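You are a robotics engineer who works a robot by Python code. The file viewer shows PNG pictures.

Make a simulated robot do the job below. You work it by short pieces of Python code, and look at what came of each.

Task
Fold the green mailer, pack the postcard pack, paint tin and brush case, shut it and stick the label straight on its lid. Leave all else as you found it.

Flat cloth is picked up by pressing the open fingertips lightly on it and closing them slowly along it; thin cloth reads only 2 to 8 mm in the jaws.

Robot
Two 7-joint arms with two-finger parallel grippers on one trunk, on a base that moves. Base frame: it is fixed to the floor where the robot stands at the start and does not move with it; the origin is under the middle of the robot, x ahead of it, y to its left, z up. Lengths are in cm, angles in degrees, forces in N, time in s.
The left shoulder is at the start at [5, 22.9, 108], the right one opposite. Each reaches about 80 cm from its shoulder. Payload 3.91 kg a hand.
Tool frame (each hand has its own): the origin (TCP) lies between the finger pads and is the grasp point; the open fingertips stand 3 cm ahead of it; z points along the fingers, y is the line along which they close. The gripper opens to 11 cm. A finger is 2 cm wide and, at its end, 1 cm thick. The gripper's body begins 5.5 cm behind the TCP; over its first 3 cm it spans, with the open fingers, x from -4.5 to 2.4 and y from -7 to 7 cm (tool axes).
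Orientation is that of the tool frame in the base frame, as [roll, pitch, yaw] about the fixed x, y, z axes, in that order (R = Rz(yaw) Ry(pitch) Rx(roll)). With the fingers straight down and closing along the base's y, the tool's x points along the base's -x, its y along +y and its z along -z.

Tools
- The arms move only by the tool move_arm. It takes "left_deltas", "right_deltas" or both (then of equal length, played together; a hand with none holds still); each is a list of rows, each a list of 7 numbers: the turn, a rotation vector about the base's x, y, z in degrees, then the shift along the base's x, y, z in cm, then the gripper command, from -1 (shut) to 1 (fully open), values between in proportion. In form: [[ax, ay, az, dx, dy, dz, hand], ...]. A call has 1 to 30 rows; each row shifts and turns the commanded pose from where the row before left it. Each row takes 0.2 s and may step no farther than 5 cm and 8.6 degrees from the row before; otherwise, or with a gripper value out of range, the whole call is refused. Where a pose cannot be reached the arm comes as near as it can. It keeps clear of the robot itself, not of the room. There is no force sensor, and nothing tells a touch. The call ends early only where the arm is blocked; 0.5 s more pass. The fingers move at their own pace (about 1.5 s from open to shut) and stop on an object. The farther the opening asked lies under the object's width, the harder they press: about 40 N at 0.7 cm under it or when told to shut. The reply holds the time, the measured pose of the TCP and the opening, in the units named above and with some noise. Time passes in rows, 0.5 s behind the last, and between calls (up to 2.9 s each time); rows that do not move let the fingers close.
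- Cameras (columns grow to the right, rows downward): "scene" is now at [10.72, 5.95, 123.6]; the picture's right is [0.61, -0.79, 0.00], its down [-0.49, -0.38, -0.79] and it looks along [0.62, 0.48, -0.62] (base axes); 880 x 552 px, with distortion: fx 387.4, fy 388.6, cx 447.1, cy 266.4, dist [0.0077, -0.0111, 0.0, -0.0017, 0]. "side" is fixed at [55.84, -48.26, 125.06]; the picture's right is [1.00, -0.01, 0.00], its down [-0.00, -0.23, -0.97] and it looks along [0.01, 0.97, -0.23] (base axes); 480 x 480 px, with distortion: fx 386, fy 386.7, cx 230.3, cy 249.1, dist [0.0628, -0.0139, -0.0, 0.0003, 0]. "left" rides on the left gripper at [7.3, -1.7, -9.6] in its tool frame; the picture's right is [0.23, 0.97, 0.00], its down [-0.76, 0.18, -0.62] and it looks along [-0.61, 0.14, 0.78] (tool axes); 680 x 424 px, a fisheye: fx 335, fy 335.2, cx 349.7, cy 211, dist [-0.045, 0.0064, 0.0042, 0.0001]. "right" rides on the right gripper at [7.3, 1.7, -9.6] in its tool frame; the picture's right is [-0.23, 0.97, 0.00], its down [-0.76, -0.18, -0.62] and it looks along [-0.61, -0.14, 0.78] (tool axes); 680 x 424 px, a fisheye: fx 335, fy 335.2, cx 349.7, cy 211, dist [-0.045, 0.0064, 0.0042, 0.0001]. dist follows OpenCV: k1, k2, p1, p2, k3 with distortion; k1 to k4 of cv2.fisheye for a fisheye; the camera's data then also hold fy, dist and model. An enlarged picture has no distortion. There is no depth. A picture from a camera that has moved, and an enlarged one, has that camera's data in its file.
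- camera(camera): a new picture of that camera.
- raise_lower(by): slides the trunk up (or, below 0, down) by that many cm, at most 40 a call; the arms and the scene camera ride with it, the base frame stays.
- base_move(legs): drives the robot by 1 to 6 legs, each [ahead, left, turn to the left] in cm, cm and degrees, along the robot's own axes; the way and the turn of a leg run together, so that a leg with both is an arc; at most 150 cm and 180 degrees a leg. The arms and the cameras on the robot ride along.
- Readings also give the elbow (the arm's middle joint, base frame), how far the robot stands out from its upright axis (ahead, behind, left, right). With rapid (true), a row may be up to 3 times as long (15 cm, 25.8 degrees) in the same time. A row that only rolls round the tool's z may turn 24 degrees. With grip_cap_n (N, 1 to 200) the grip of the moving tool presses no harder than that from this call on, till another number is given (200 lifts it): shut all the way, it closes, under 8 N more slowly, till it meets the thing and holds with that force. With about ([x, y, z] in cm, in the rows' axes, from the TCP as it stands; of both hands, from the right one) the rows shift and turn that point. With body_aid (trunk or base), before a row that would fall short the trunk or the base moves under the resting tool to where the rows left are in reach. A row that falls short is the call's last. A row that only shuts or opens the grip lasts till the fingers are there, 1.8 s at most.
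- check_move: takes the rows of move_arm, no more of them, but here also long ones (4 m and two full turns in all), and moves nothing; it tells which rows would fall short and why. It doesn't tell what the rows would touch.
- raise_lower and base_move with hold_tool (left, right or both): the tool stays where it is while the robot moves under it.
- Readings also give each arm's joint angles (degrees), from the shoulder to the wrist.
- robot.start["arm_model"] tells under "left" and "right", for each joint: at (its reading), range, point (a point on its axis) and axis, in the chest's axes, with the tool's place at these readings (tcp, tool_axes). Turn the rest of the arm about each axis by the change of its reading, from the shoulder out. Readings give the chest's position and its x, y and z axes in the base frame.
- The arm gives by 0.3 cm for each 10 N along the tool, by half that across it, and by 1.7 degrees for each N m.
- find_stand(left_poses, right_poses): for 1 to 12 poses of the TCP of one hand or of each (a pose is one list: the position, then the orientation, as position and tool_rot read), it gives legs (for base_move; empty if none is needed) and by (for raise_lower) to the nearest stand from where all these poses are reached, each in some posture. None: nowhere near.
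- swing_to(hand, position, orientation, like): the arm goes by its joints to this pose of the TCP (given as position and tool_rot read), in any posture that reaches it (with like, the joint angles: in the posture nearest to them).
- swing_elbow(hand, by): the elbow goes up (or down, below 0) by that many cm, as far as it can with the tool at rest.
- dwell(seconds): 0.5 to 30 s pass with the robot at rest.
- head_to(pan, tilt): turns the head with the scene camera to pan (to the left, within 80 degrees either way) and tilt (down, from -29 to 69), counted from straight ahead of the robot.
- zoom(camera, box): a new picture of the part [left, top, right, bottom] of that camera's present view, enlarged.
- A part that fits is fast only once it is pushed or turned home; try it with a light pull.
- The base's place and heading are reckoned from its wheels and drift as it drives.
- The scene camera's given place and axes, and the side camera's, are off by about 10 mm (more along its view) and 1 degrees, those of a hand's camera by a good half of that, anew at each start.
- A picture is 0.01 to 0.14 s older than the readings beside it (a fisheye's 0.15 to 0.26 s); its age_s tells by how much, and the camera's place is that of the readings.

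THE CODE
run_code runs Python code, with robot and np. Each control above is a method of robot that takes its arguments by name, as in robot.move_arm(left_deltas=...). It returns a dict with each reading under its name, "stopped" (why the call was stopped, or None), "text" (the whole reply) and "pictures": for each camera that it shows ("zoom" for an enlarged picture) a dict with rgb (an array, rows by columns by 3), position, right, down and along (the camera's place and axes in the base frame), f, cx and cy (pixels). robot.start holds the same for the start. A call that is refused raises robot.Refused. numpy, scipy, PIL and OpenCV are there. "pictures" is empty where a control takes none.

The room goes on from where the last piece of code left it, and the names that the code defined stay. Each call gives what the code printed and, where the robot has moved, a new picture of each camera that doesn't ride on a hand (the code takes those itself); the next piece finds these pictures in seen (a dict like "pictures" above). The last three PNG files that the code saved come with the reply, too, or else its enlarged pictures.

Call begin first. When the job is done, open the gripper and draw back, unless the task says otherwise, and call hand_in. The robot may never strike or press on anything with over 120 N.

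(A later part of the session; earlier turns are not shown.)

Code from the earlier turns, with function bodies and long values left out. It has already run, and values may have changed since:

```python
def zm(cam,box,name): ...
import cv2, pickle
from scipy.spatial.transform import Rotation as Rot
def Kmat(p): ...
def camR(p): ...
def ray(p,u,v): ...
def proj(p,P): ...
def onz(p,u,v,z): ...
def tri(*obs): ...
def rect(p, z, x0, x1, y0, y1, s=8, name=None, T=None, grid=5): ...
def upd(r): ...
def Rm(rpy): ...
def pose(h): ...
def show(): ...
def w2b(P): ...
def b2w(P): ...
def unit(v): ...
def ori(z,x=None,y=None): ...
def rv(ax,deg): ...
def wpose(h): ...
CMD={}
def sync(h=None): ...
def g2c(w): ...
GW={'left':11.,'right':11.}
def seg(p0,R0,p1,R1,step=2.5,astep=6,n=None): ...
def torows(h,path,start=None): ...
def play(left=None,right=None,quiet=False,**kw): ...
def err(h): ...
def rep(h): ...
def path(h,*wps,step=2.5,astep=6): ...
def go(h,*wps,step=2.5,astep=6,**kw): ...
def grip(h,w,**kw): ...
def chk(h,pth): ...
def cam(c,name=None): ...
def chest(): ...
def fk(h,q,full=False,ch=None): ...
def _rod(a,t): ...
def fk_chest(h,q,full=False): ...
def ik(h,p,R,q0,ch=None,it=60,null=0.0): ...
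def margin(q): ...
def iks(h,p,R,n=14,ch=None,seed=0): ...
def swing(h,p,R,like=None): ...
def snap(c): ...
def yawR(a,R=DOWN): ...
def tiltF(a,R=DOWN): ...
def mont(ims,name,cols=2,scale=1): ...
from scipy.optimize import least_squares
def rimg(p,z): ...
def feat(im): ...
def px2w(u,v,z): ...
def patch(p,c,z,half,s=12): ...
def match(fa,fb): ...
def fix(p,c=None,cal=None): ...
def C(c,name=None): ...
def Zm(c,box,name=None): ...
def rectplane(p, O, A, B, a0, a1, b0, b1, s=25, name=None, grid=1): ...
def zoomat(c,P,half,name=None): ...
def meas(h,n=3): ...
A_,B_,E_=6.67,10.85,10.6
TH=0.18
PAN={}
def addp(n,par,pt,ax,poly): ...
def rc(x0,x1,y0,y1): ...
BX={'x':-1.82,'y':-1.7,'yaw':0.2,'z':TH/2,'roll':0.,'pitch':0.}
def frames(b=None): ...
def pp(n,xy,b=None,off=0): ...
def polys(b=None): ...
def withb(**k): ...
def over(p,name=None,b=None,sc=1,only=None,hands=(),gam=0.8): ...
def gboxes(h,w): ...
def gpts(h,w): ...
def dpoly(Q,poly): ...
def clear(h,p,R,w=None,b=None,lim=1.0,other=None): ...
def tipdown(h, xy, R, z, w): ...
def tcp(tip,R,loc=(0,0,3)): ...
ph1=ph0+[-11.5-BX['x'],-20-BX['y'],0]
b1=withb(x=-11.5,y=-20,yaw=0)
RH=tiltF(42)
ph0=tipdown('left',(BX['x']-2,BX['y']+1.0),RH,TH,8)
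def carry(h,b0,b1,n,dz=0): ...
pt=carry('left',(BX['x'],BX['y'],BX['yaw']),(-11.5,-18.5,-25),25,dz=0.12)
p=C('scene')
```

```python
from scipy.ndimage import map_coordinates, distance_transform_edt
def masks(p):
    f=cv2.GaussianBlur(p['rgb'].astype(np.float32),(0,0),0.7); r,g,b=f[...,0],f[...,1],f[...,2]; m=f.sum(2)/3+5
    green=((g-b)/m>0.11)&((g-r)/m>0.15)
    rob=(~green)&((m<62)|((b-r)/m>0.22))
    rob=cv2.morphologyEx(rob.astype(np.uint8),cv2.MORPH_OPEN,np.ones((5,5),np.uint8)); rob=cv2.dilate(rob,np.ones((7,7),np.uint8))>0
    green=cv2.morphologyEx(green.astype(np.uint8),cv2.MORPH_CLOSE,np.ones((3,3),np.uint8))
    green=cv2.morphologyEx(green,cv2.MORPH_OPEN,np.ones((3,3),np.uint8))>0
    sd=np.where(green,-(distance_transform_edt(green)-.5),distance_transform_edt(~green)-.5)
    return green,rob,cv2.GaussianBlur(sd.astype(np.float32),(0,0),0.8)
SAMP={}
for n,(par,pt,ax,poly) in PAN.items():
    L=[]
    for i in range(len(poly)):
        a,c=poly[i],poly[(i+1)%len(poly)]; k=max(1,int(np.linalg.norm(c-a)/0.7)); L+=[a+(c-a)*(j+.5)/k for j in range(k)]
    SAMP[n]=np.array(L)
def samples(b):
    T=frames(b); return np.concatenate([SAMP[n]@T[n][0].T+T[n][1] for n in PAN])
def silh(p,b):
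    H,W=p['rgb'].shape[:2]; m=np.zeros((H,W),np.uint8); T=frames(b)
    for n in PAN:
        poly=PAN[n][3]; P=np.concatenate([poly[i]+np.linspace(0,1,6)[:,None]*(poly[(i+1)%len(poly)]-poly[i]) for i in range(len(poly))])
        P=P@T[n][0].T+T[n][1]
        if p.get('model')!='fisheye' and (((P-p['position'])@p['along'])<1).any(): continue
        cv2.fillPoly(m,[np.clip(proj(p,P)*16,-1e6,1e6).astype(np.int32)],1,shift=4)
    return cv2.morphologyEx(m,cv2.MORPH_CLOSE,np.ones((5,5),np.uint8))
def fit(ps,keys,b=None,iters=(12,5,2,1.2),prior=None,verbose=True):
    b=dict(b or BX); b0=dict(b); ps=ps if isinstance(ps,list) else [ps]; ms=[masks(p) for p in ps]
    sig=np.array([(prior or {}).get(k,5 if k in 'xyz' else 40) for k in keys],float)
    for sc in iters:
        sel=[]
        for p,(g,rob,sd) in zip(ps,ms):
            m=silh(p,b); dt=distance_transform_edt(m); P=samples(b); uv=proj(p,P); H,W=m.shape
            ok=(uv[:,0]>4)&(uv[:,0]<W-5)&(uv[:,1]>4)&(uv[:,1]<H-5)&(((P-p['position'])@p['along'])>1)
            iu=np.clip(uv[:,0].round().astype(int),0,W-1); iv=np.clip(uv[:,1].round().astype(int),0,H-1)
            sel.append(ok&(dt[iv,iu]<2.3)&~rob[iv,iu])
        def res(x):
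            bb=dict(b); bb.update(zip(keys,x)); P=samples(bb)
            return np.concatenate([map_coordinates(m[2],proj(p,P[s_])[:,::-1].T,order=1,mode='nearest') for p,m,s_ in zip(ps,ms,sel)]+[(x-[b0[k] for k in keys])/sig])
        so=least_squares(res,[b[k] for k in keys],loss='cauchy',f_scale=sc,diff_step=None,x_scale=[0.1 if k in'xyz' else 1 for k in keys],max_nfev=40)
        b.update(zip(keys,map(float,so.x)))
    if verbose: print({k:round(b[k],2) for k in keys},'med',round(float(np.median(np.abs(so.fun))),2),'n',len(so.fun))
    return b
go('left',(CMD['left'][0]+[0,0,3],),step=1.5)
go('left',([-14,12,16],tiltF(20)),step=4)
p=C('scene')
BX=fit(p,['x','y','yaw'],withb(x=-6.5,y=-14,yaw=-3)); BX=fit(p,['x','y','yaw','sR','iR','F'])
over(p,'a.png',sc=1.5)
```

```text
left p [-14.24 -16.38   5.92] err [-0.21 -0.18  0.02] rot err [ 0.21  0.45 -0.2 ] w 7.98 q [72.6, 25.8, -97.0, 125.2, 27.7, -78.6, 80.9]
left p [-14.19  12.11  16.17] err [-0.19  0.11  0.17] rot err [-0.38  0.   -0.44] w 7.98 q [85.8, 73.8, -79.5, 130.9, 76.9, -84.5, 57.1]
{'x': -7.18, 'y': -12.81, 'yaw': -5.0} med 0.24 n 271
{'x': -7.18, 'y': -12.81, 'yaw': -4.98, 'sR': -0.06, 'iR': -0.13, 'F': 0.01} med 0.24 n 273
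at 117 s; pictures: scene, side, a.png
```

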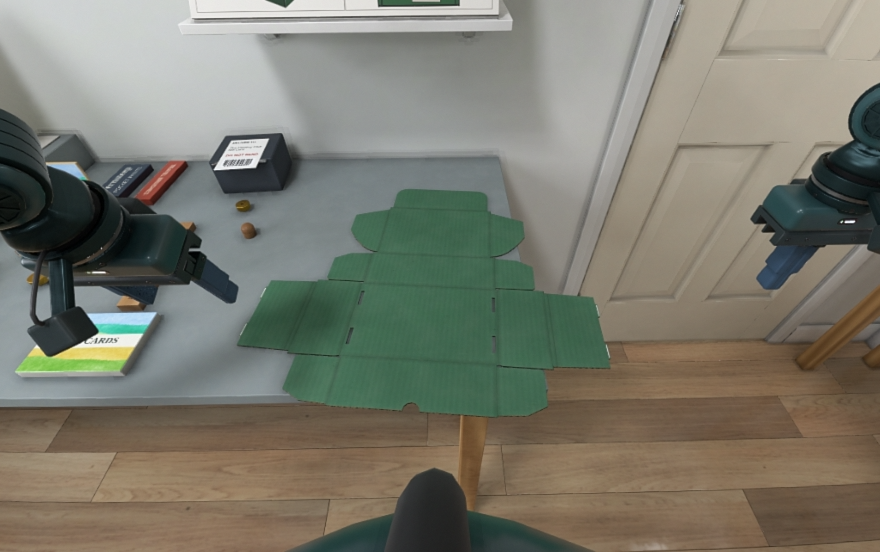

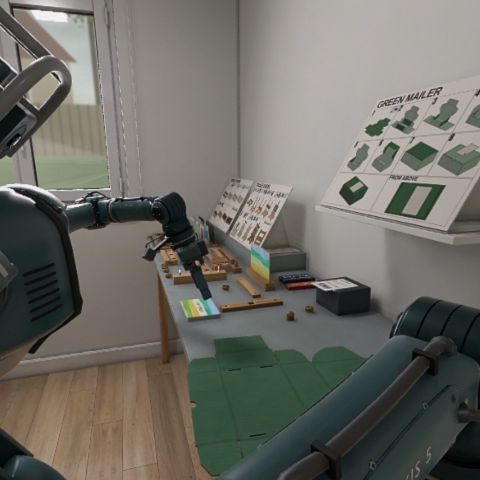

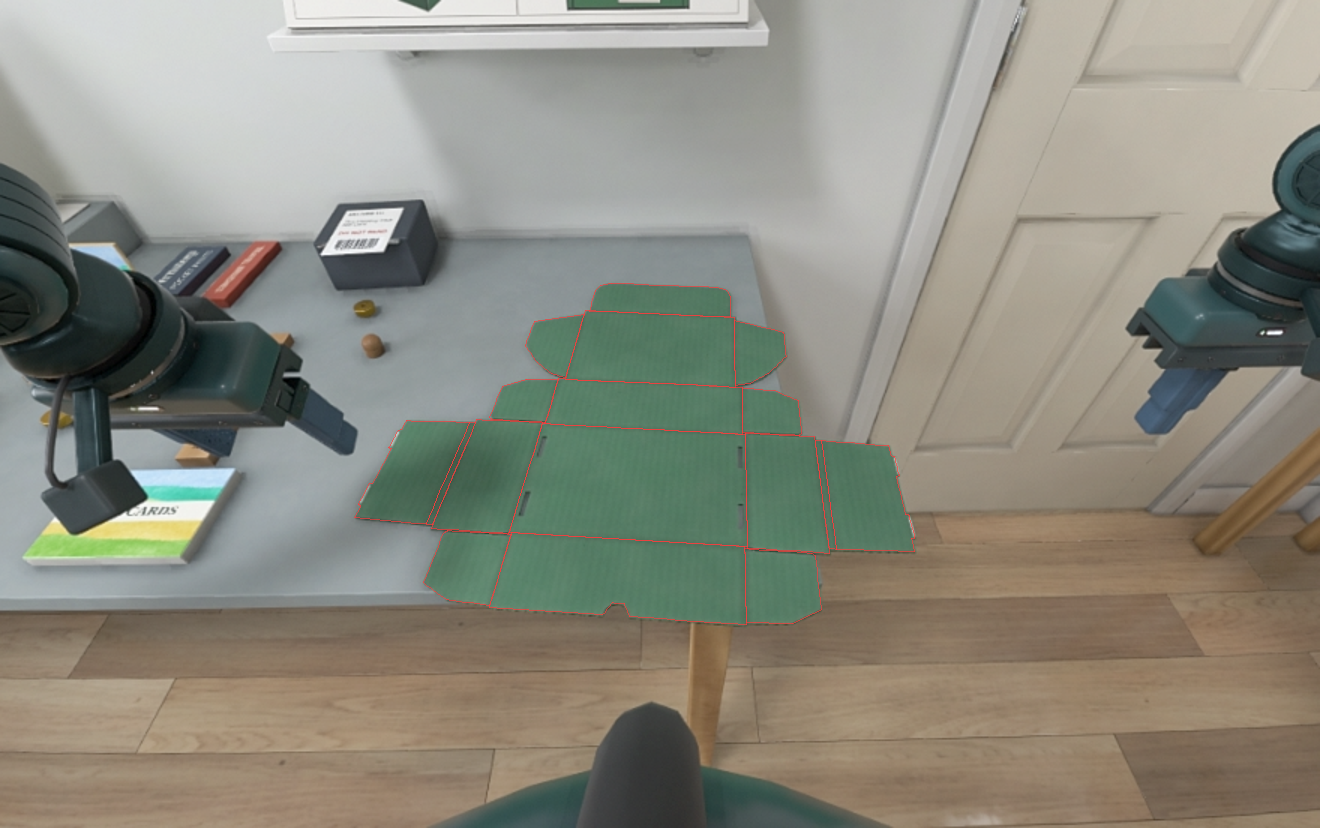

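```python
for k in('sR','iR','F'): BX[k]=0.
def bdir(v,b=None): return frames(b)['base'][0]@np.array(v,float)
def bpt(v,b=None): T=frames(b)['base']; return T[0]@np.array([v[0],v[1],0.])+T[1]*[1,1,0]+[0,0,v[2]]
def bR(R,b=None): return Rot.from_matrix(frames(b)['base'][0])*R
b1=withb(x=-11.5,y=-18.5,yaw=-25)
for sx in(1,-1):
    Rl=ori([0.5,0.866,0],x=[sx*0.866,-sx*0.5,0])
    for b in(BX,b1):
        p=bpt([-1,-23,0.1],b); R=bR(Rl,b); print(sx,p,clear('right',p,R,3,b))
        for o in iks('right',p,R)[:4]: print('  ',round(o[0]),o[1].round(),o[2].round())
rep('right')
```

```text
1 [-10.17 -35.64   0.1 ] [('body', 'iR', 0.69), ('box', 'iR', 0.68)]
   48 [ -7.  30.  -6.  96. -57.  48.  -6.] [-51. -54.   4.]
   48 [ -1.  46. -25.  96. -27.  36. -25.] [-48. -60.   9.]
   48 [  5.  52. -36.  96. -10.  34. -38.] [-46. -63.  12.]
   48 [ 28.  62. -71.  96.  27.  36. -66.] [-41. -65.  17.]
1 [-22.13 -38.92   0.1 ] [('body', 'iR', 0.69), ('box', 'iR', 0.68)]
   27 [-39.  13.  14. 117. -61.  42. -13.] [-67. -46.   7.]
   27 [-39.  53. -13. 117.  25.  27. -85.] [-60. -63.  15.]
   27 [ -24.   68.  -37.  117.   57.   39. -110.] [-53. -67.  19.]
   27 [  -0.   74.  -66.  117.   67.   48. -117.] [-49. -68.  21.]
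-1 [-10.17 -35.64   0.1 ] [('body', 'iR', 0.69)]
   48 [ 25.  61. -66.  96.  23.  35. 117.] [-42. -65.  17.]
   48 [ 37.  63. -83.  96.  36.  38. 108.] [-40. -65.  19.]
   38 [ -6.  15.   9.  96. 105. -63.   2.] [-51. -47.   1.]
   33 [  53.   62. -104.   96. -131.  -44.  -81.] [-37. -65.  21.]
-1 [-22.13 -38.92   0.1 ] [('body', 'iR', 0.69)]
   27 [-37.  57. -18. 117.  36.  29.  86.] [-59. -64.  16.]
   27 [-26.  67. -35. 117.  55.  38.  71.] [-54. -67.  19.]
   27 [  3.  75. -70. 117.  68.  49.  63.] [-48. -68.  21.]
   27 [  -3.   74.  -63.  117. -113.  -47. -116.] [-49. -68.  21.]
right p [ -9.96 -56.24  13.05] err [ 0.05  0.22 -0.09] rot err [ 0.   0.  -0.1] w 0.0 q [74.0, 70.8, -68.8, 97.8, 85.5, -96.8, 25.5]
at 117 s; pictures: none, as the robot has not moved
```

```python
Rl=ori([0.5,0.866,0],x=[0.866,-0.5,0]); Rp=bR(Rl); pg=bpt([-1,-23.5,0.09])
pre=pg-9*Rp.apply([0,0,1])
grip('right',4)
swing('right',pre+[0,-3,10],Rp,like=[15,58,-45,105,10,35,-55])
go('right',(pre,Rp),step=3)
go('right',(pg,Rp),step=2)
p=C('right'); over(p,'a.png',sc=1.5)
```

```text
right p [ -9.95 -56.24  13.05] err [ 0.06  0.21 -0.09] rot err [ 0.   0.  -0.1] w 4.0 q [74.0, 70.8, -68.8, 97.7, 85.5, -96.8, 25.5]
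right p [-15.43 -46.53  10.14] err [-0.05 -0.02  0.05] rot err [-0.08  0.06 -0.02] w 4.0 q [4.0, 89.8, -46.3, 108.2, 30.4, 48.6, -58.0]
right p [-15.36 -43.58   0.08] err [ 0.01 -0.07 -0.01] rot err [ 0.   -0.   -0.02] w 4.0 q [4.2, 71.3, -49.7, 95.9, 18.8, 47.5, -59.6]
right p [ -9.98 -36.14  -0.01] err [ 0.23 -0.   -0.1 ] rot err [-0.08  0.06  0.08] w 4.0 q [15.1, 59.6, -53.1, 95.1, 11.3, 34.9, -53.8]
at 125 s; pictures: scene, side, a.png
```

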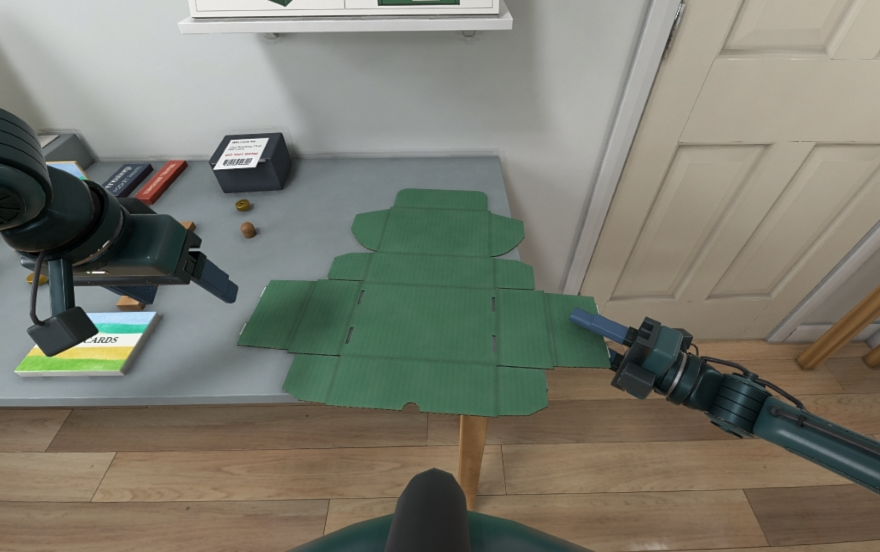

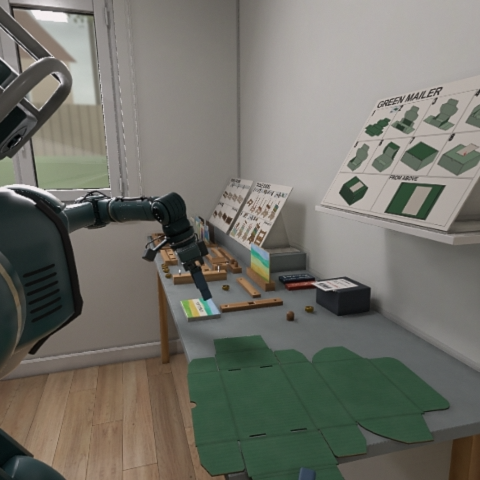

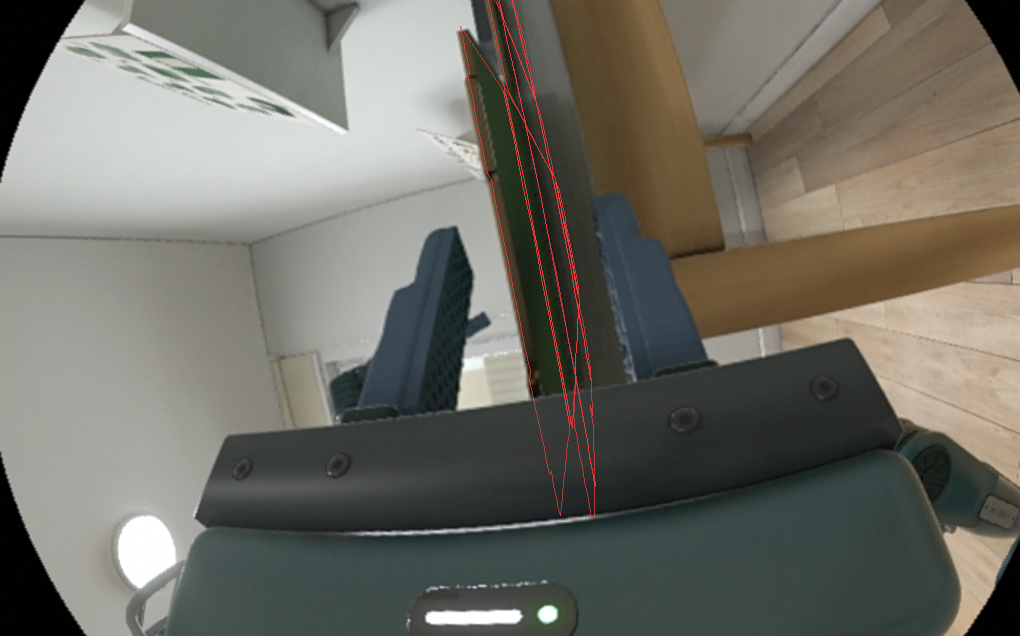

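```python
go('right',(pg+[0,0,0.15],Rp),quiet=True)
grip('right',0,grip_cap_n=20)
pt=carry('right',(BX['x'],BX['y'],BX['yaw']),(-11.5,-18.5,-25),20)
print(chk('right',pt))
play(right=pt)
p=C('scene'); BX=fit(p,['x','y','yaw'],withb(x=-11.5,y=-18.5,yaw=-25)); over(p,'a.png',sc=1.5)
```

```text
right p [-10.09 -36.31   0.28] err [ 0.12 -0.17  0.04] rot err [-0.08  0.06 -0.02] w 0.25 q [14.9, 59.9, -52.8, 95.6, 11.5, 34.7, -53.9]
every row is in reach
right p [-22.21 -39.45   0.25] err [ 0.13 -0.07  0.01] rot err [-0.2   0.11  0.2 ] w 0.25 q [-37.6, 60.9, -18.6, 117.7, 41.1, 32.1, -97.0]
{'x': -11.58, 'y': -18.34, 'yaw': -24.65} med 0.25 n 260
at 132 s; pictures: scene, side, a.png
```

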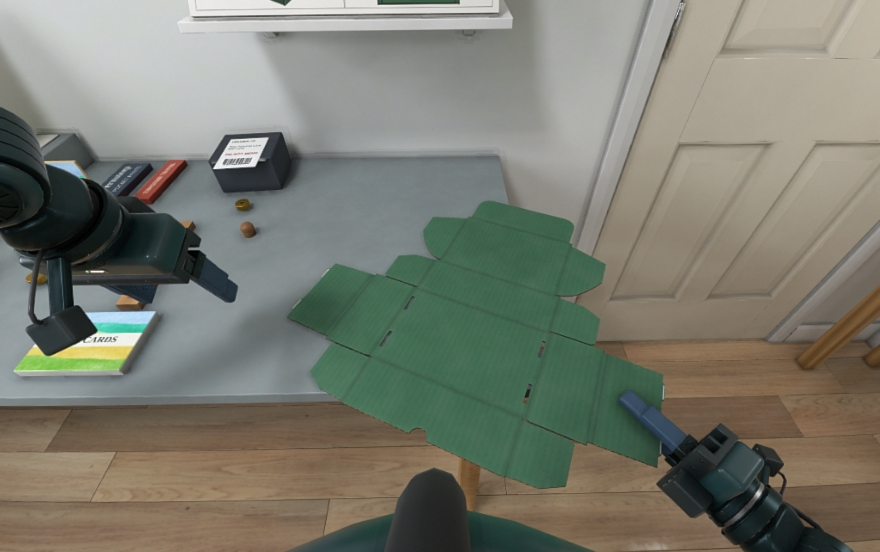

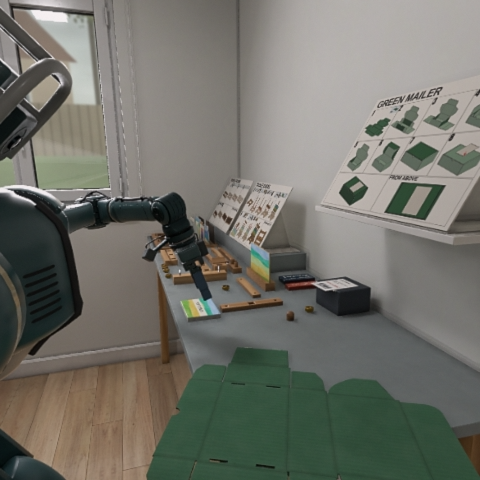

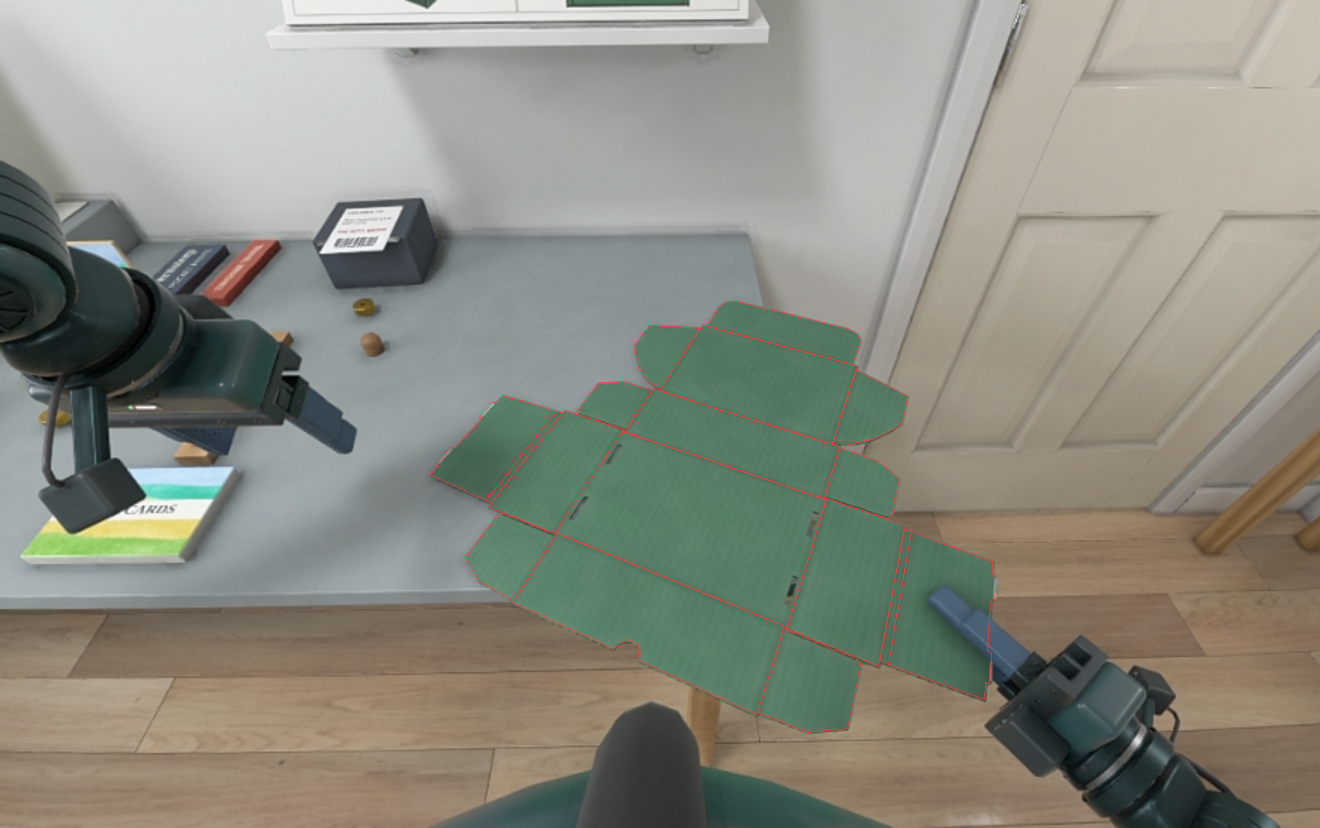

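```python
TH=0.25; BX['z']=TH/2
def touch(h,pan,xy,side,R,b,w=0,loc=(0,0,3),gap=0,parts=('tip+','tip-')):
    Rp_,t=frames(b)[pan]; n=Rp_[:,2]*side
    c=Rp_@np.array([xy[0],xy[1],0.])+t
    p=c-R.apply(loc)
    G=np.concatenate([gpts(h,w)[k] for k in parts])@R.as_matrix().T+p
    return p+n*(TH/2+gap-((G-c)@n).min())
def press(h,p,R,f=0.35,start=0.6,step=0.15):
    go(h,(p+[0,0,start],R),step=1.5,quiet=True)
    z=start; e0=err(h)[0][2]
    while z>-0.9:
        z-=step; go(h,(p+[0,0,z],R),quiet=True); e=err(h)[0][2]
        if e>f and z<0.1: break
    print('pressed at',round(z,2),'give',round(e,2)); rep(h)
RHl=tiltF(42)
ph=tipdown('left',bpt([-1.5,0.5,0])[:2],bR(RHl),TH,8)
go('left',(ph+[0,0,6],bR(RHl)),step=3)
press('left',ph,bR(RHl),f=0.45)
grip('right',3)
go('right',(CMD['right'][0]-9*CMD['right'][1].apply([0,0,1]),),step=2)
def backpose(a,gap=0):
    b=withb(B=a); ar=min(a,90)
    Rw=Rot.from_matrix(frames(withb(B=ar))['B'][0])
    R=Rw*ori([0,np.cos(np.radians(10)),np.sin(np.radians(10))],x=[1,0,0])
    if a>90: R=rv(bdir([1,0,0]),-(a-90)*0.3)*R
    return touch('right','B',(A_+5.5,-9.0),-1,R,b,gap=gap),R
for a in (0,15,30,45,60,75,90,105,120,135):
    p,R=backpose(a); print(a,p,clear('right',p,R,0,withb(B=a),lim=0.8,other=('left',)+CMD['left']+(8,)),clear('left',*CMD['left'],8,withb(B=a))[4:])
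for o in iks('right',*backpose(0))[:5]: print('  ',round(o[0]),o[1].round(),o[2].round())
```

```text
left p [-14.09 -16.71   9.06] err [-0.2   0.02 -0.09] rot err [-0.12  0.27  0.15] w 7.98 q [76.0, 24.7, -94.5, 126.6, 32.4, -81.4, 81.8]
pressed at -0.45 give 0.52
left p [-14.09 -16.63   3.22] err [-0.21  0.1   0.52] rot err [-0.22 -0.12 -0.09] w 7.99 q [70.0, 24.7, -100.2, 122.2, 22.6, -76.5, 83.3]
right p [-22.23 -39.5    0.24] err [ 0.11 -0.13  0.  ] rot err [0.08 0.06 0.2 ] w 2.96 q [-37.4, 60.8, -18.9, 117.5, 40.9, 32.2, -96.9]
right p [-29.69 -44.74   0.38] err [ 0.02 -0.2   0.14] rot err [ 0.  -0.   0.3] w 2.96 q [-64.6, 70.8, -6.2, 116.8, 43.1, 51.8, -98.8]
0 [ -5.51 -34.28  -1.51] [('tip-', 'B', 0.0), ('tip-', 'lid', 0.44), ('tip-', 'eBR', 0.26), ('tip-', 'fR', 0.69), ('fin-', 'eBR', 0.03), ('body', 'eBR', 0.71), ('box', 'sR', 0.76)] []
15 [ -5.3  -34.38  -0.03] [('tip-', 'B', 0.0), ('tip-', 'lid', 0.44), ('tip-', 'eBR', 0.26), ('tip-', 'fR', 0.69), ('fin-', 'eBR', 0.03), ('body', 'eBR', 0.71), ('box', 'sR', 0.76)] []
30 [ -5.44 -34.31   1.46] [('tip-', 'B', 0.0), ('tip-', 'lid', 0.44), ('tip-', 'eBR', 0.26), ('tip-', 'fR', 0.69), ('fin-', 'eBR', 0.03), ('body', 'eBR', 0.71), ('box', 'sR', 0.77)] []
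45 [ -5.92 -34.09   2.86] [('tip-', 'B', 0.0), ('tip-', 'lid', 0.44), ('tip-', 'eBR', 0.26), ('tip-', 'fR', 0.69), ('fin-', 'eBR', 0.03), ('body', 'eBR', 0.71), ('box', 'sR', 0.78)] []
60 [ -6.72 -33.72   4.07] [('tip-', 'B', -0.0), ('tip-', 'lid', 0.44), ('tip-', 'eBR', 0.26), ('tip-', 'fR', 0.69), ('fin-', 'eBR', 0.03), ('body', 'eBR', 0.71)] []
75 [ -7.78 -33.24   5.02] [('tip-', 'B', -0.0), ('tip-', 'lid', 0.44), ('tip-', 'eBR', 0.26), ('tip-', 'fR', 0.69), ('fin-', 'eBR', 0.03), ('body', 'eBR', 0.71)] []
90 [ -9.03 -32.66   5.62] [('tip-', 'B', 0.0), ('tip-', 'lid', 0.44), ('tip-', 'eBR', 0.26), ('tip-', 'fR', 0.69), ('fin-', 'eBR', 0.03), ('body', 'eBR', 0.71)] []
105 [-10.16 -32.14   6.01] [('tip-', 'B', 0.0), ('tip-', 'lid', 0.59), ('tip-', 'eBR', 0.25), ('fin-', 'eBR', 0.06), ('body', 'eBR', 0.79)] []
120 [-11.37 -31.55   6.08] [('tip-', 'B', -0.0), ('tip-', 'eBR', 0.29), ('fin-', 'eBR', 0.21)] []
135 [-12.58 -30.94   5.75] [('tip+', 'B', 0.67), ('tip-', 'B', -0.0), ('tip-', 'eBR', 0.35), ('fin-', 'eBR', 0.45)] [('box', 'lid', -0.11), ('wrist', 'lid', 0.82), ('wrist', 'tuck', 0.59), ('joint', 'tuck', -0.12)]
   57 [ 22.  41. -46.  69. -11.  58. -37.] [-39. -58.   9.]
   57 [ 34.  46. -71.  69.  12.  58. -51.] [-36. -60.  13.]
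   54 [ 16.  35. -31.  69. -26.  61. -29.] [-41. -56.   6.]
   49 [ 12.  26. -15.  69. -44.  66. -20.] [-42. -52.   4.]
   11 [ 11.  25. -12.  69. 133. -67. 161.] [-42. -51.   4.]
at 141 s; pictures: scene, side
```

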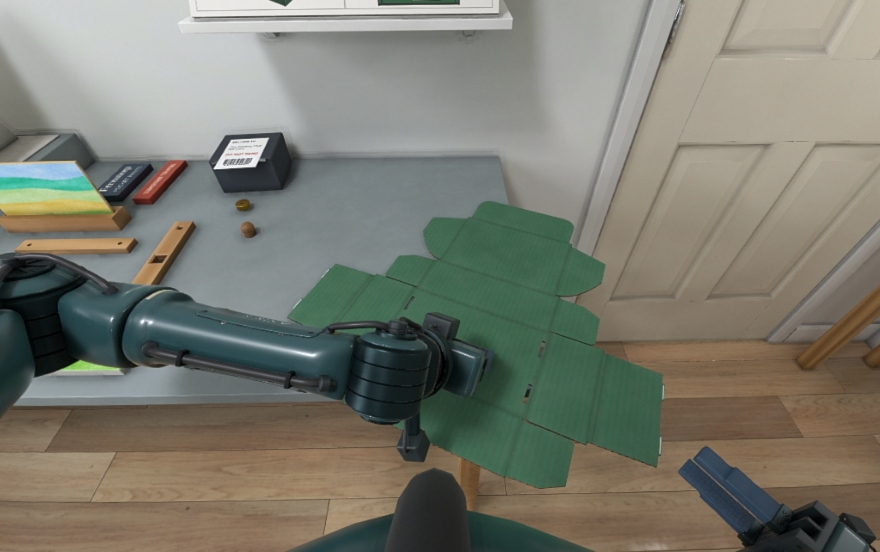

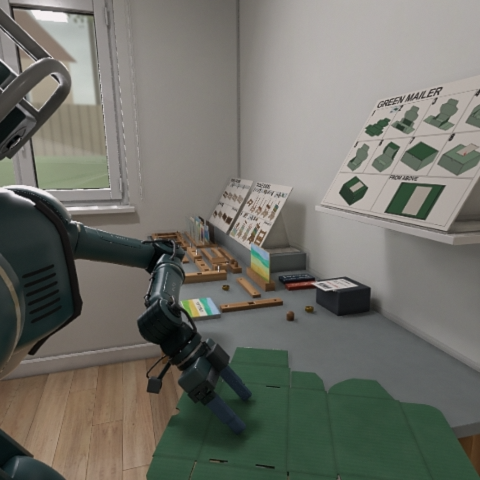

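```python
def chkclear(h,pt,b=None,lim=0.7,other=True,every=1,w=None):
    o='left' if h=='right' else 'right'; worst={}; w=GW[h] if w is None else w
    for i,e in enumerate(pt):
        if len(e)>2 and e[2] is not None: w=e[2]
        if i%every and i!=len(pt)-1: continue
        for g,n,d in clear(h,e[0],e[1],w,b,lim,((o,)+CMD[o]+(GW[o],)) if other else None):
            if (g,n) not in worst or d<worst[g,n][0]: worst[g,n]=(d,i)
    print('clear:',worst,'|',chk(h,pt))
p0,R0=backpose(0,gap=0.8); zt=R0.apply([0,0,1])
pt=path('right',(p0-20*zt,R0,0),(p0-8*zt,),(p0,),step=2)
chkclear('right',pt)
```

```text
clear: {} | every row is in reach
at 141 s; pictures: scene, side
```

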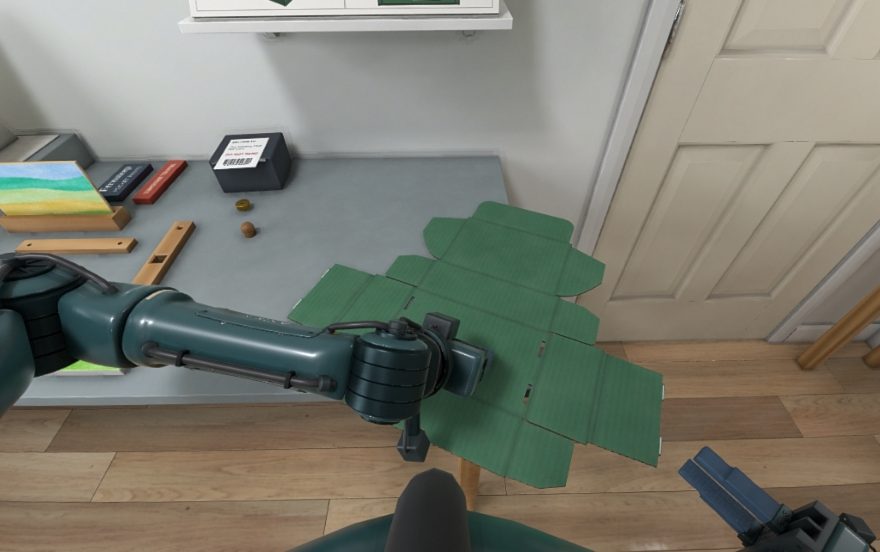

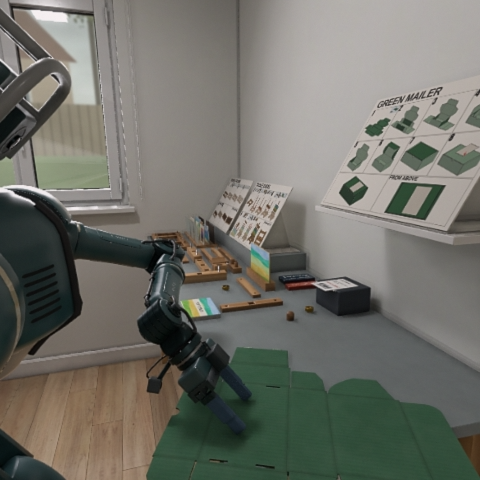

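```python
play(right=pt)
play(right=[backpose(a) for a in np.arange(0,46,3)])
p=C('scene'); b=fit(p,['x','y','yaw','B','lid','tuck'],withb(B=45)); over(p,'a.png',b,sc=1.5)
rep('left')
```

```text
right p [ -5.5  -34.27  -2.29] err [0.01 0.   0.02] rot err [-0.13 -0.05  0.05] w 0.0 q [21.3, 39.7, -45.5, 67.0, -10.9, 59.7, -38.0]
right p [ -5.81 -34.33   3.08] err [ 0.11 -0.25  0.22] rot err [-0.3   0.03 -0.43] w 0.0 q [21.0, 43.2, -37.9, 76.7, -23.6, 59.3, -67.8]
{'x': -11.59, 'y': -18.4, 'yaw': -25.14, 'B': 42.34, 'lid': -0.22, 'tuck': -0.54} med 0.36 n 231
left p [-14.1  -16.8    3.24] err [-0.21 -0.07  0.54] rot err [-0.13 -0.27 -0.15] w 7.99 q [70.0, 24.7, -100.3, 122.4, 22.5, -76.5, 83.3]
at 149 s; pictures: scene, side, a.png
```

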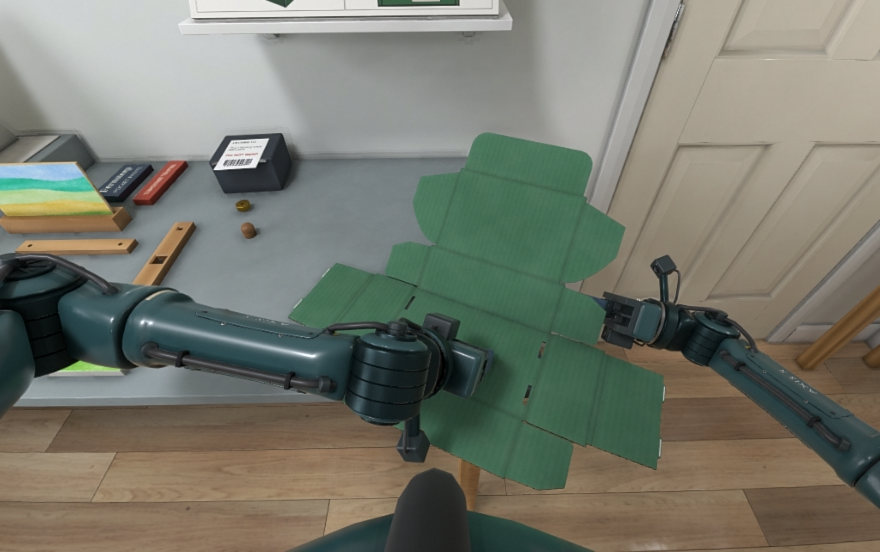

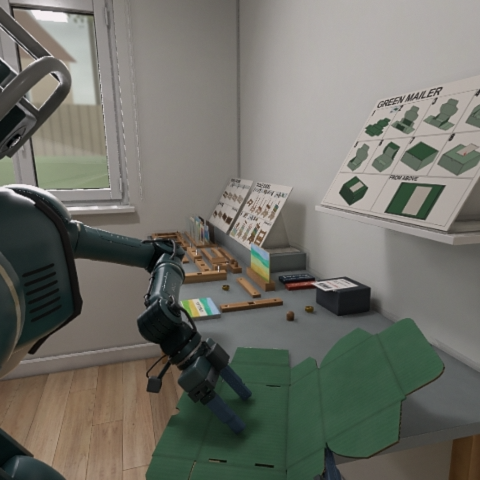

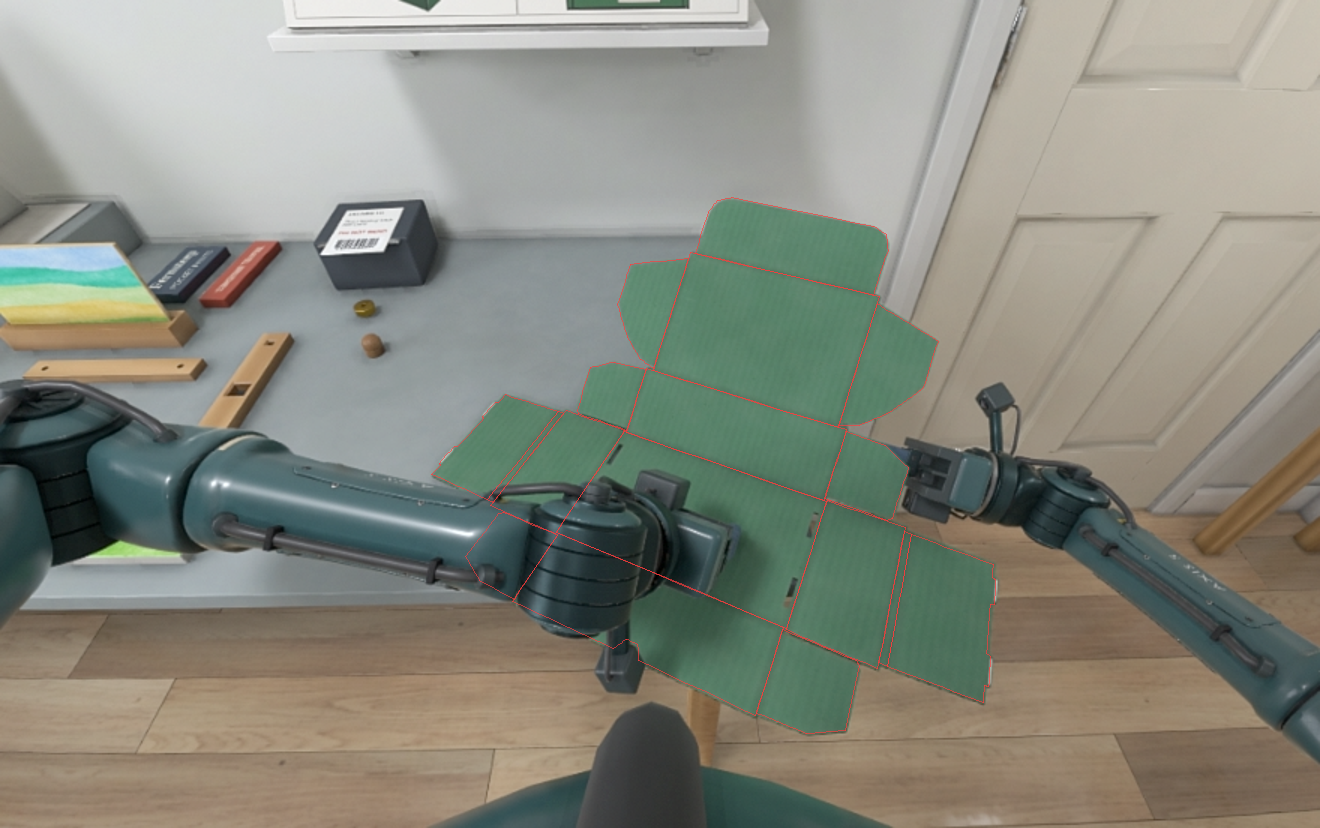

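```python
BX.update({k:b[k] for k in('x','y','yaw')})
play(right=[backpose(a) for a in np.arange(47,96,3)])
ps=[C('scene'),C('side')]; b=fit(ps,['x','y','yaw','B','lid'],withb(B=92)); I1=over(ps[0],b=b)
play(right=[backpose(a) for a in np.arange(92,40,-4)])
robot.dwell(seconds=1)
ps=[C('scene'),C('side')]; b=fit(ps,['x','y','yaw','B','lid'],withb(B=65),iters=(30,12,5,2,1.2)); I2=over(ps[0],b=b)
mont([I1,I2],'a.png',cols=1)
```

```text
right p [ -9.55 -32.79   6.  ] err [-0.03 -0.21  0.21] rot err [ 0.16 -0.13 -0.06] w 0.0 q [15.1, 49.1, -32.0, 93.9, -36.4, 51.6, -97.7]
{'x': -11.77, 'y': -18.34, 'yaw': -25.53, 'B': 90.46, 'lid': -1.13} med 0.46 n 422
right p [ -6.14 -34.12   2.77] err [-0.12  0.09 -0.  ] rot err [-0.07  0.03  0.27] w 0.0 q [20.8, 43.2, -38.3, 76.7, -22.9, 59.2, -67.5]
{'x': -11.77, 'y': -18.36, 'yaw': -25.52, 'B': 50.87, 'lid': -1.25} med 0.28 n 386
at 157 s; pictures: scene, side, a.png
```

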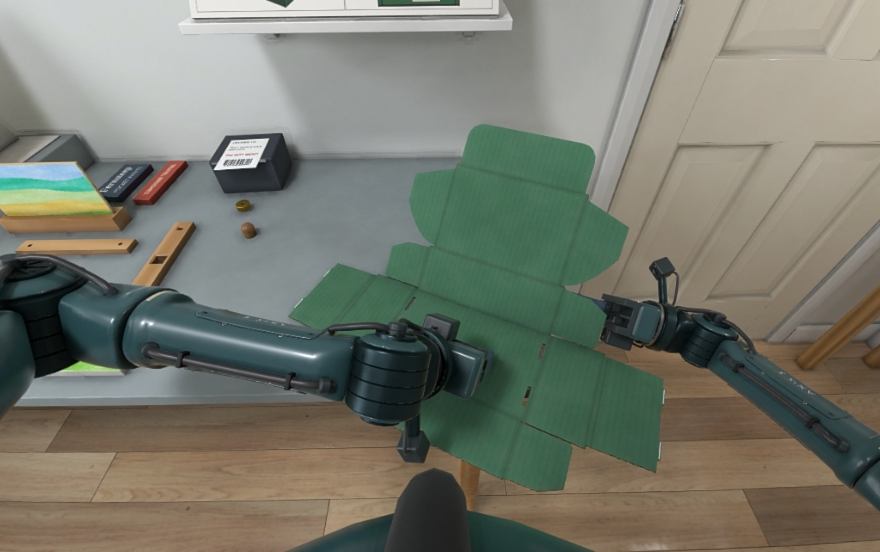

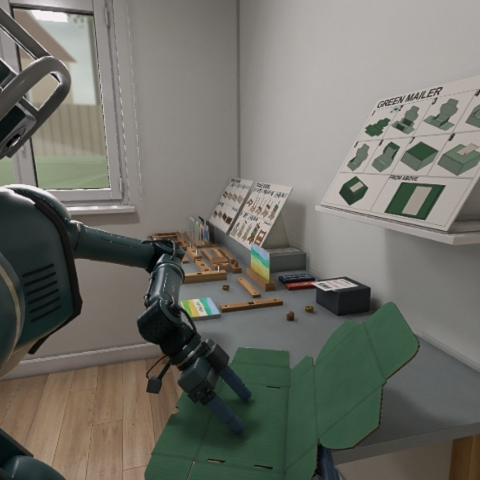

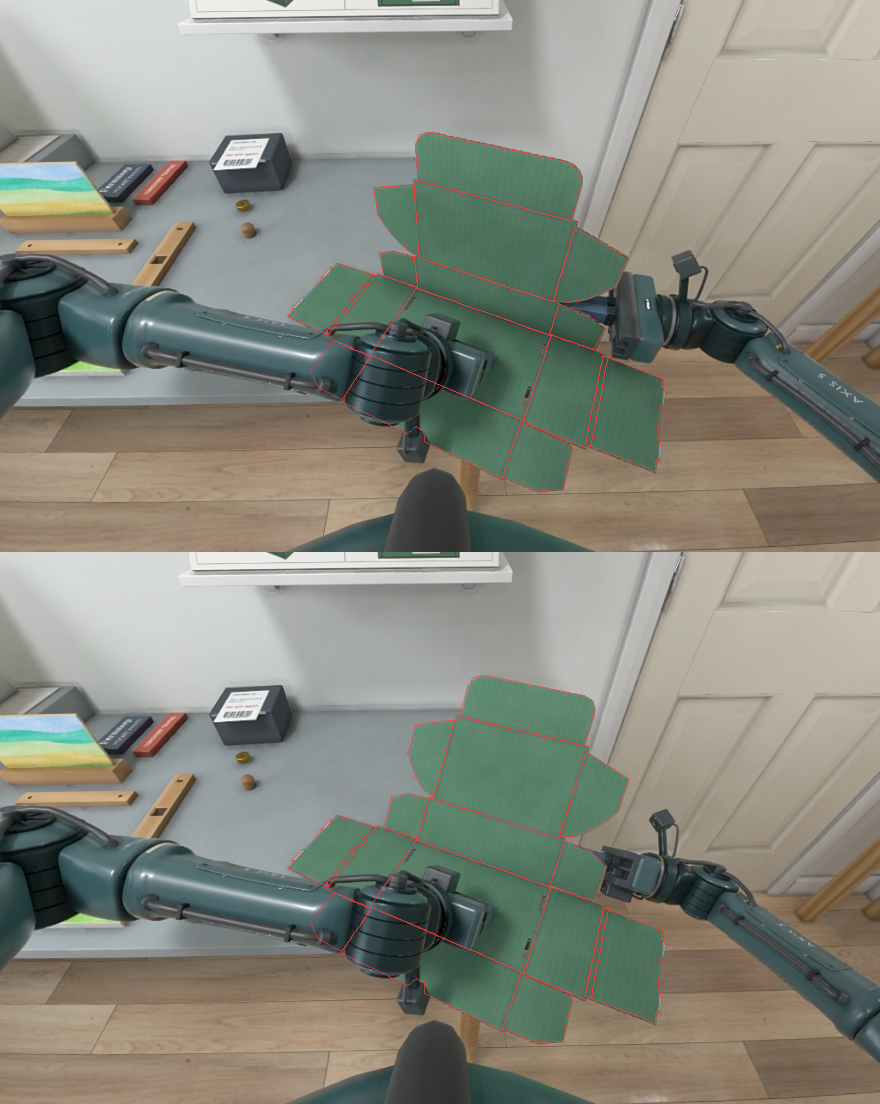

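```python
BX.update({k:b[k] for k in('x','y','yaw')})
print(clear('left',*wpose('left'),8,withb(B=126),lim=3))
play(right=[backpose(a) for a in list(np.arange(48,100,5))+list(np.arange(101,129,3))])
ps=[C('scene'),C('side')]; b=fit(ps,['x','y','yaw','B','lid'],withb(B=124)); I1=over(ps[0],b=b)
play(right=[backpose(a) for a in np.arange(124,58,-4)])
robot.dwell(seconds=1)
ps=[C('scene'),C('side')]; b=fit(ps,['x','y','yaw','B','lid'],withb(B=80),iters=(30,12,5,2,1.2)); I2=over(ps[0],b=b)
mont([I1,I2],'a.png',cols=1)
```

```text
[('tip+', 'base', -0.04), ('tip+', 'table', 0.21), ('fin+', 'base', 2.11), ('fin+', 'table', 2.36), ('tip-', 'base', -0.02), ('tip-', 'table', 0.23), ('fin-', 'base', 2.13), ('fin-', 'table', 2.38), ('box', 'lid', 1.85)]
right p [-12.31 -31.34   6.14] err [ 0.1  -0.1   0.18] rot err [-0.05 -0.6  -0.43] w 0.0 q [15.7, 57.4, -37.3, 105.9, -44.1, 40.8, -86.5]
{'x': -12.1, 'y': -18.24, 'yaw': -28.55, 'B': 116.05, 'lid': -0.32} med 0.44 n 329
right p [ -7.24 -33.85   4.07] err [-0.09 -0.04 -0.  ] rot err [ 0.   -0.22  0.19] w 0.0 q [18.8, 44.9, -35.4, 82.1, -27.3, 57.6, -78.6]
{'x': -12.1, 'y': -18.27, 'yaw': -28.55, 'B': 73.37, 'lid': -0.75} med 0.36 n 347
at 167 s; pictures: scene, side, a.png
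```

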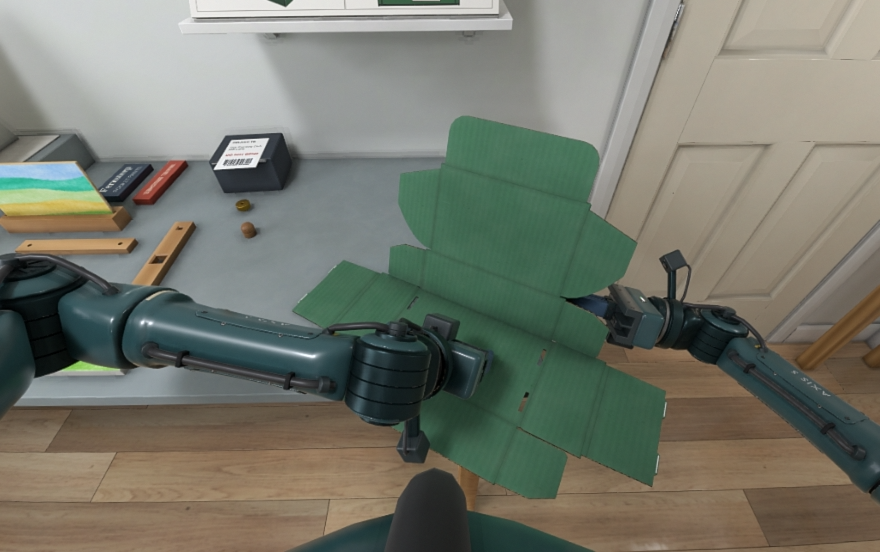

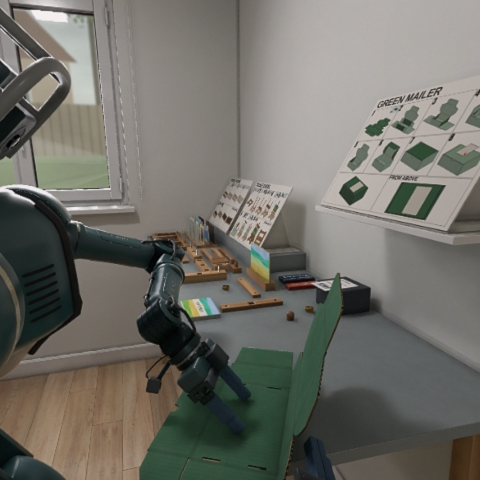

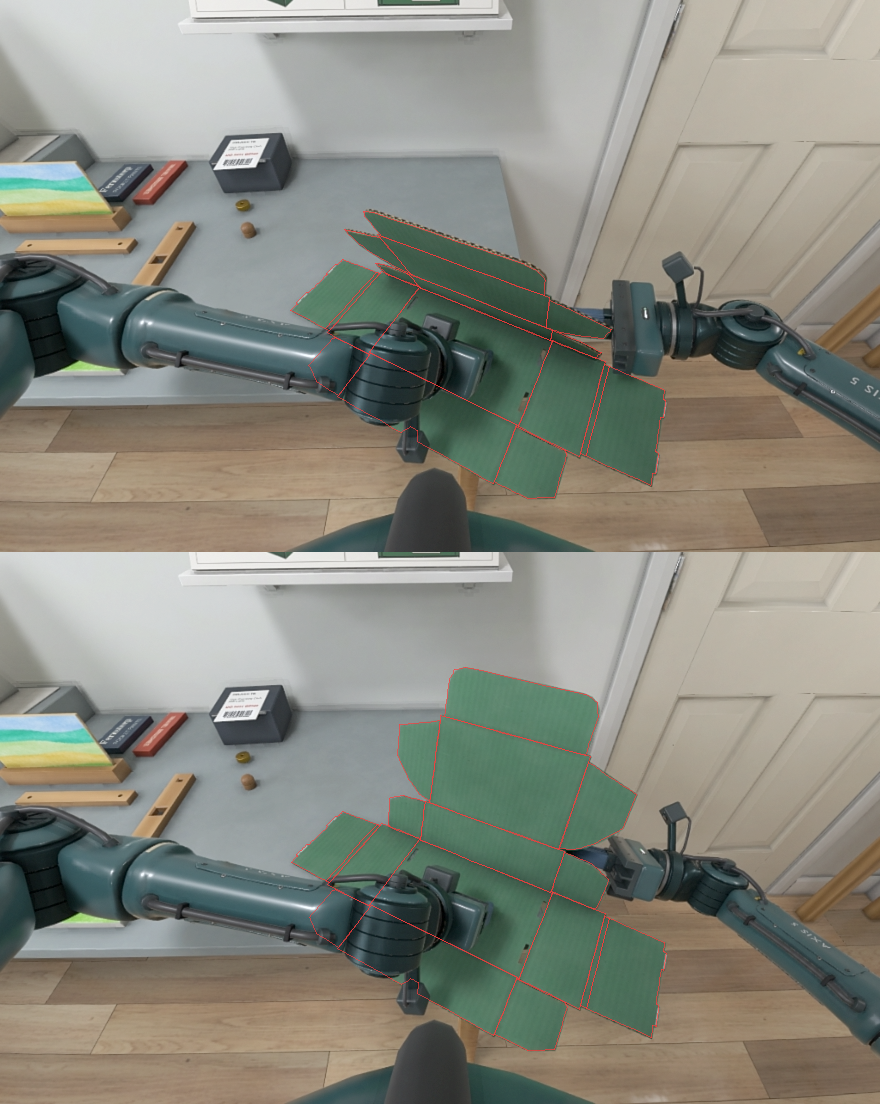

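```python
BX.update({k:b[k] for k in('x','y','yaw','B')})
RHl=tiltF(60)
ph=tipdown('left',bpt([-2.3,-0.3,0])[:2],bR(RHl),TH,10.5)
for a in(135,140,145): print(a,clear('left',ph,bR(RHl),10.5,withb(B=a),lim=2))
pt=path('left',(CMD['left'][0]+[0,0,2],),(ph+[0,0,2],bR(RHl),10.5),step=1.5,astep=4)
chkclear('left',pt)
play(left=pt)
press('left',ph,bR(RHl),f=0.5)
```

```text
135 [('tip+', 'base', -0.0), ('tip+', 'table', 0.25), ('fin+', 'base', 1.41), ('fin+', 'table', 1.66), ('tip-', 'base', -0.0), ('tip-', 'table', 0.25), ('fin-', 'base', 1.41), ('fin-', 'table', 1.74)]
140 [('tip+', 'base', -0.0), ('tip+', 'table', 0.25), ('fin+', 'base', 1.41), ('fin+', 'table', 1.66), ('tip-', 'base', -0.0), ('tip-', 'table', 0.25), ('fin-', 'base', 1.41), ('fin-', 'table', 1.74), ('box', 'lid', 1.62)]
145 [('tip+', 'base', -0.0), ('tip+', 'table', 0.25), ('fin+', 'base', 1.41), ('fin+', 'table', 1.66), ('tip-', 'base', -0.0), ('tip-', 'table', 0.25), ('fin-', 'base', 1.41), ('fin-', 'table', 1.74), ('box', 'lid', 0.19), ('box', 'tuck', 0.51), ('wrist', 'tuck', 1.81), ('joint', 'tuck', 1.6)]
clear: {('tip+', 'base'): (0.55, 0), ('tip-', 'base'): (0.55, 0)} | every row is in reach
left p [-16.25 -16.37   4.49] err [-0.14  0.06 -0.13] rot err [-0.08  0.16 -0.11] w 10.5 q [64.9, 28.7, -106.9, 129.4, -6.3, -76.1, 89.9]
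pressed at -0.6 give 0.61
left p [-16.09 -16.53   2.63] err [ 0.02 -0.1   0.61] rot err [-0.52 -0.85 -0.13] w 10.5 q [63.1, 28.3, -108.9, 126.6, -10.7, -74.4, 91.9]
at 173 s; pictures: scene, side
```

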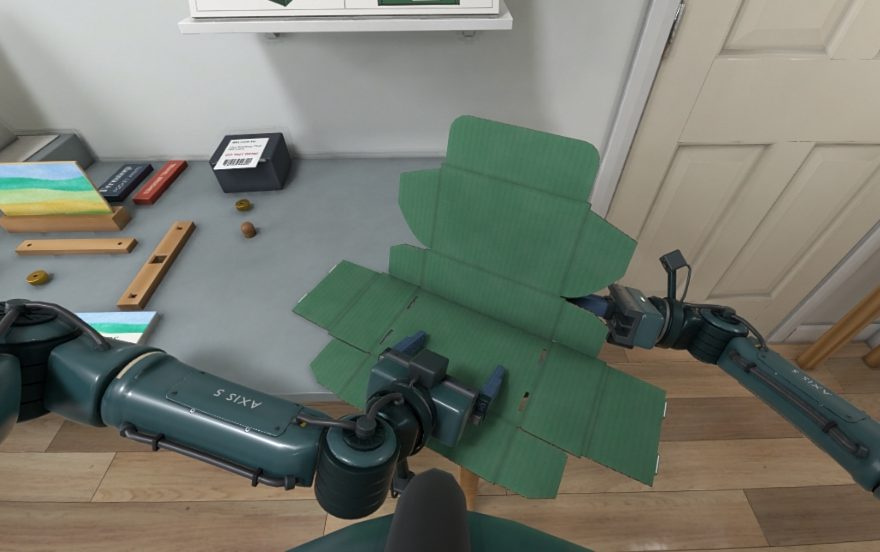

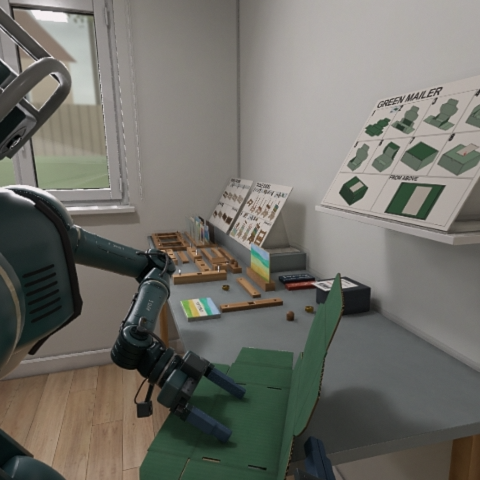

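```python
for a in (135,142):
    p,R=backpose(a); print(a,p,clear('right',p,R,0,withb(B=a),lim=0.8,other=('left',)+CMD['left']+(10.5,)))
play(right=[backpose(a) for a in list(np.arange(64,120,5))+list(np.arange(121,137,2.5))])
ps=[C('scene'),C('side')]; b=fit(ps,['x','y','yaw','B','lid'],withb(B=131)); 
mont([over(ps[0],b=b),over(ps[1],b=b)],'a.png')
```

```text
135 [-13.96 -30.78   5.75] [('tip+', 'B', 0.67), ('tip-', 'B', -0.0), ('tip-', 'eBR', 0.35), ('fin-', 'eBR', 0.45)]
142 [-14.47 -30.47   5.45] [('tip+', 'B', 0.57), ('tip-', 'B', -0.0), ('tip-', 'eBR', 0.37), ('fin-', 'eBR', 0.59)]
right p [-13.82 -30.76   5.83] err [ 0.21 -0.03  0.12] rot err [ 0.04 -0.34 -0.21] w 0.0 q [13.9, 61.1, -39.3, 112.0, -46.4, 33.1, -83.0]
{'x': -12.58, 'y': -18.17, 'yaw': -31.2, 'B': 125.56, 'lid': -0.04} med 0.25 n 658
at 177 s; pictures: scene, side, a.png
```

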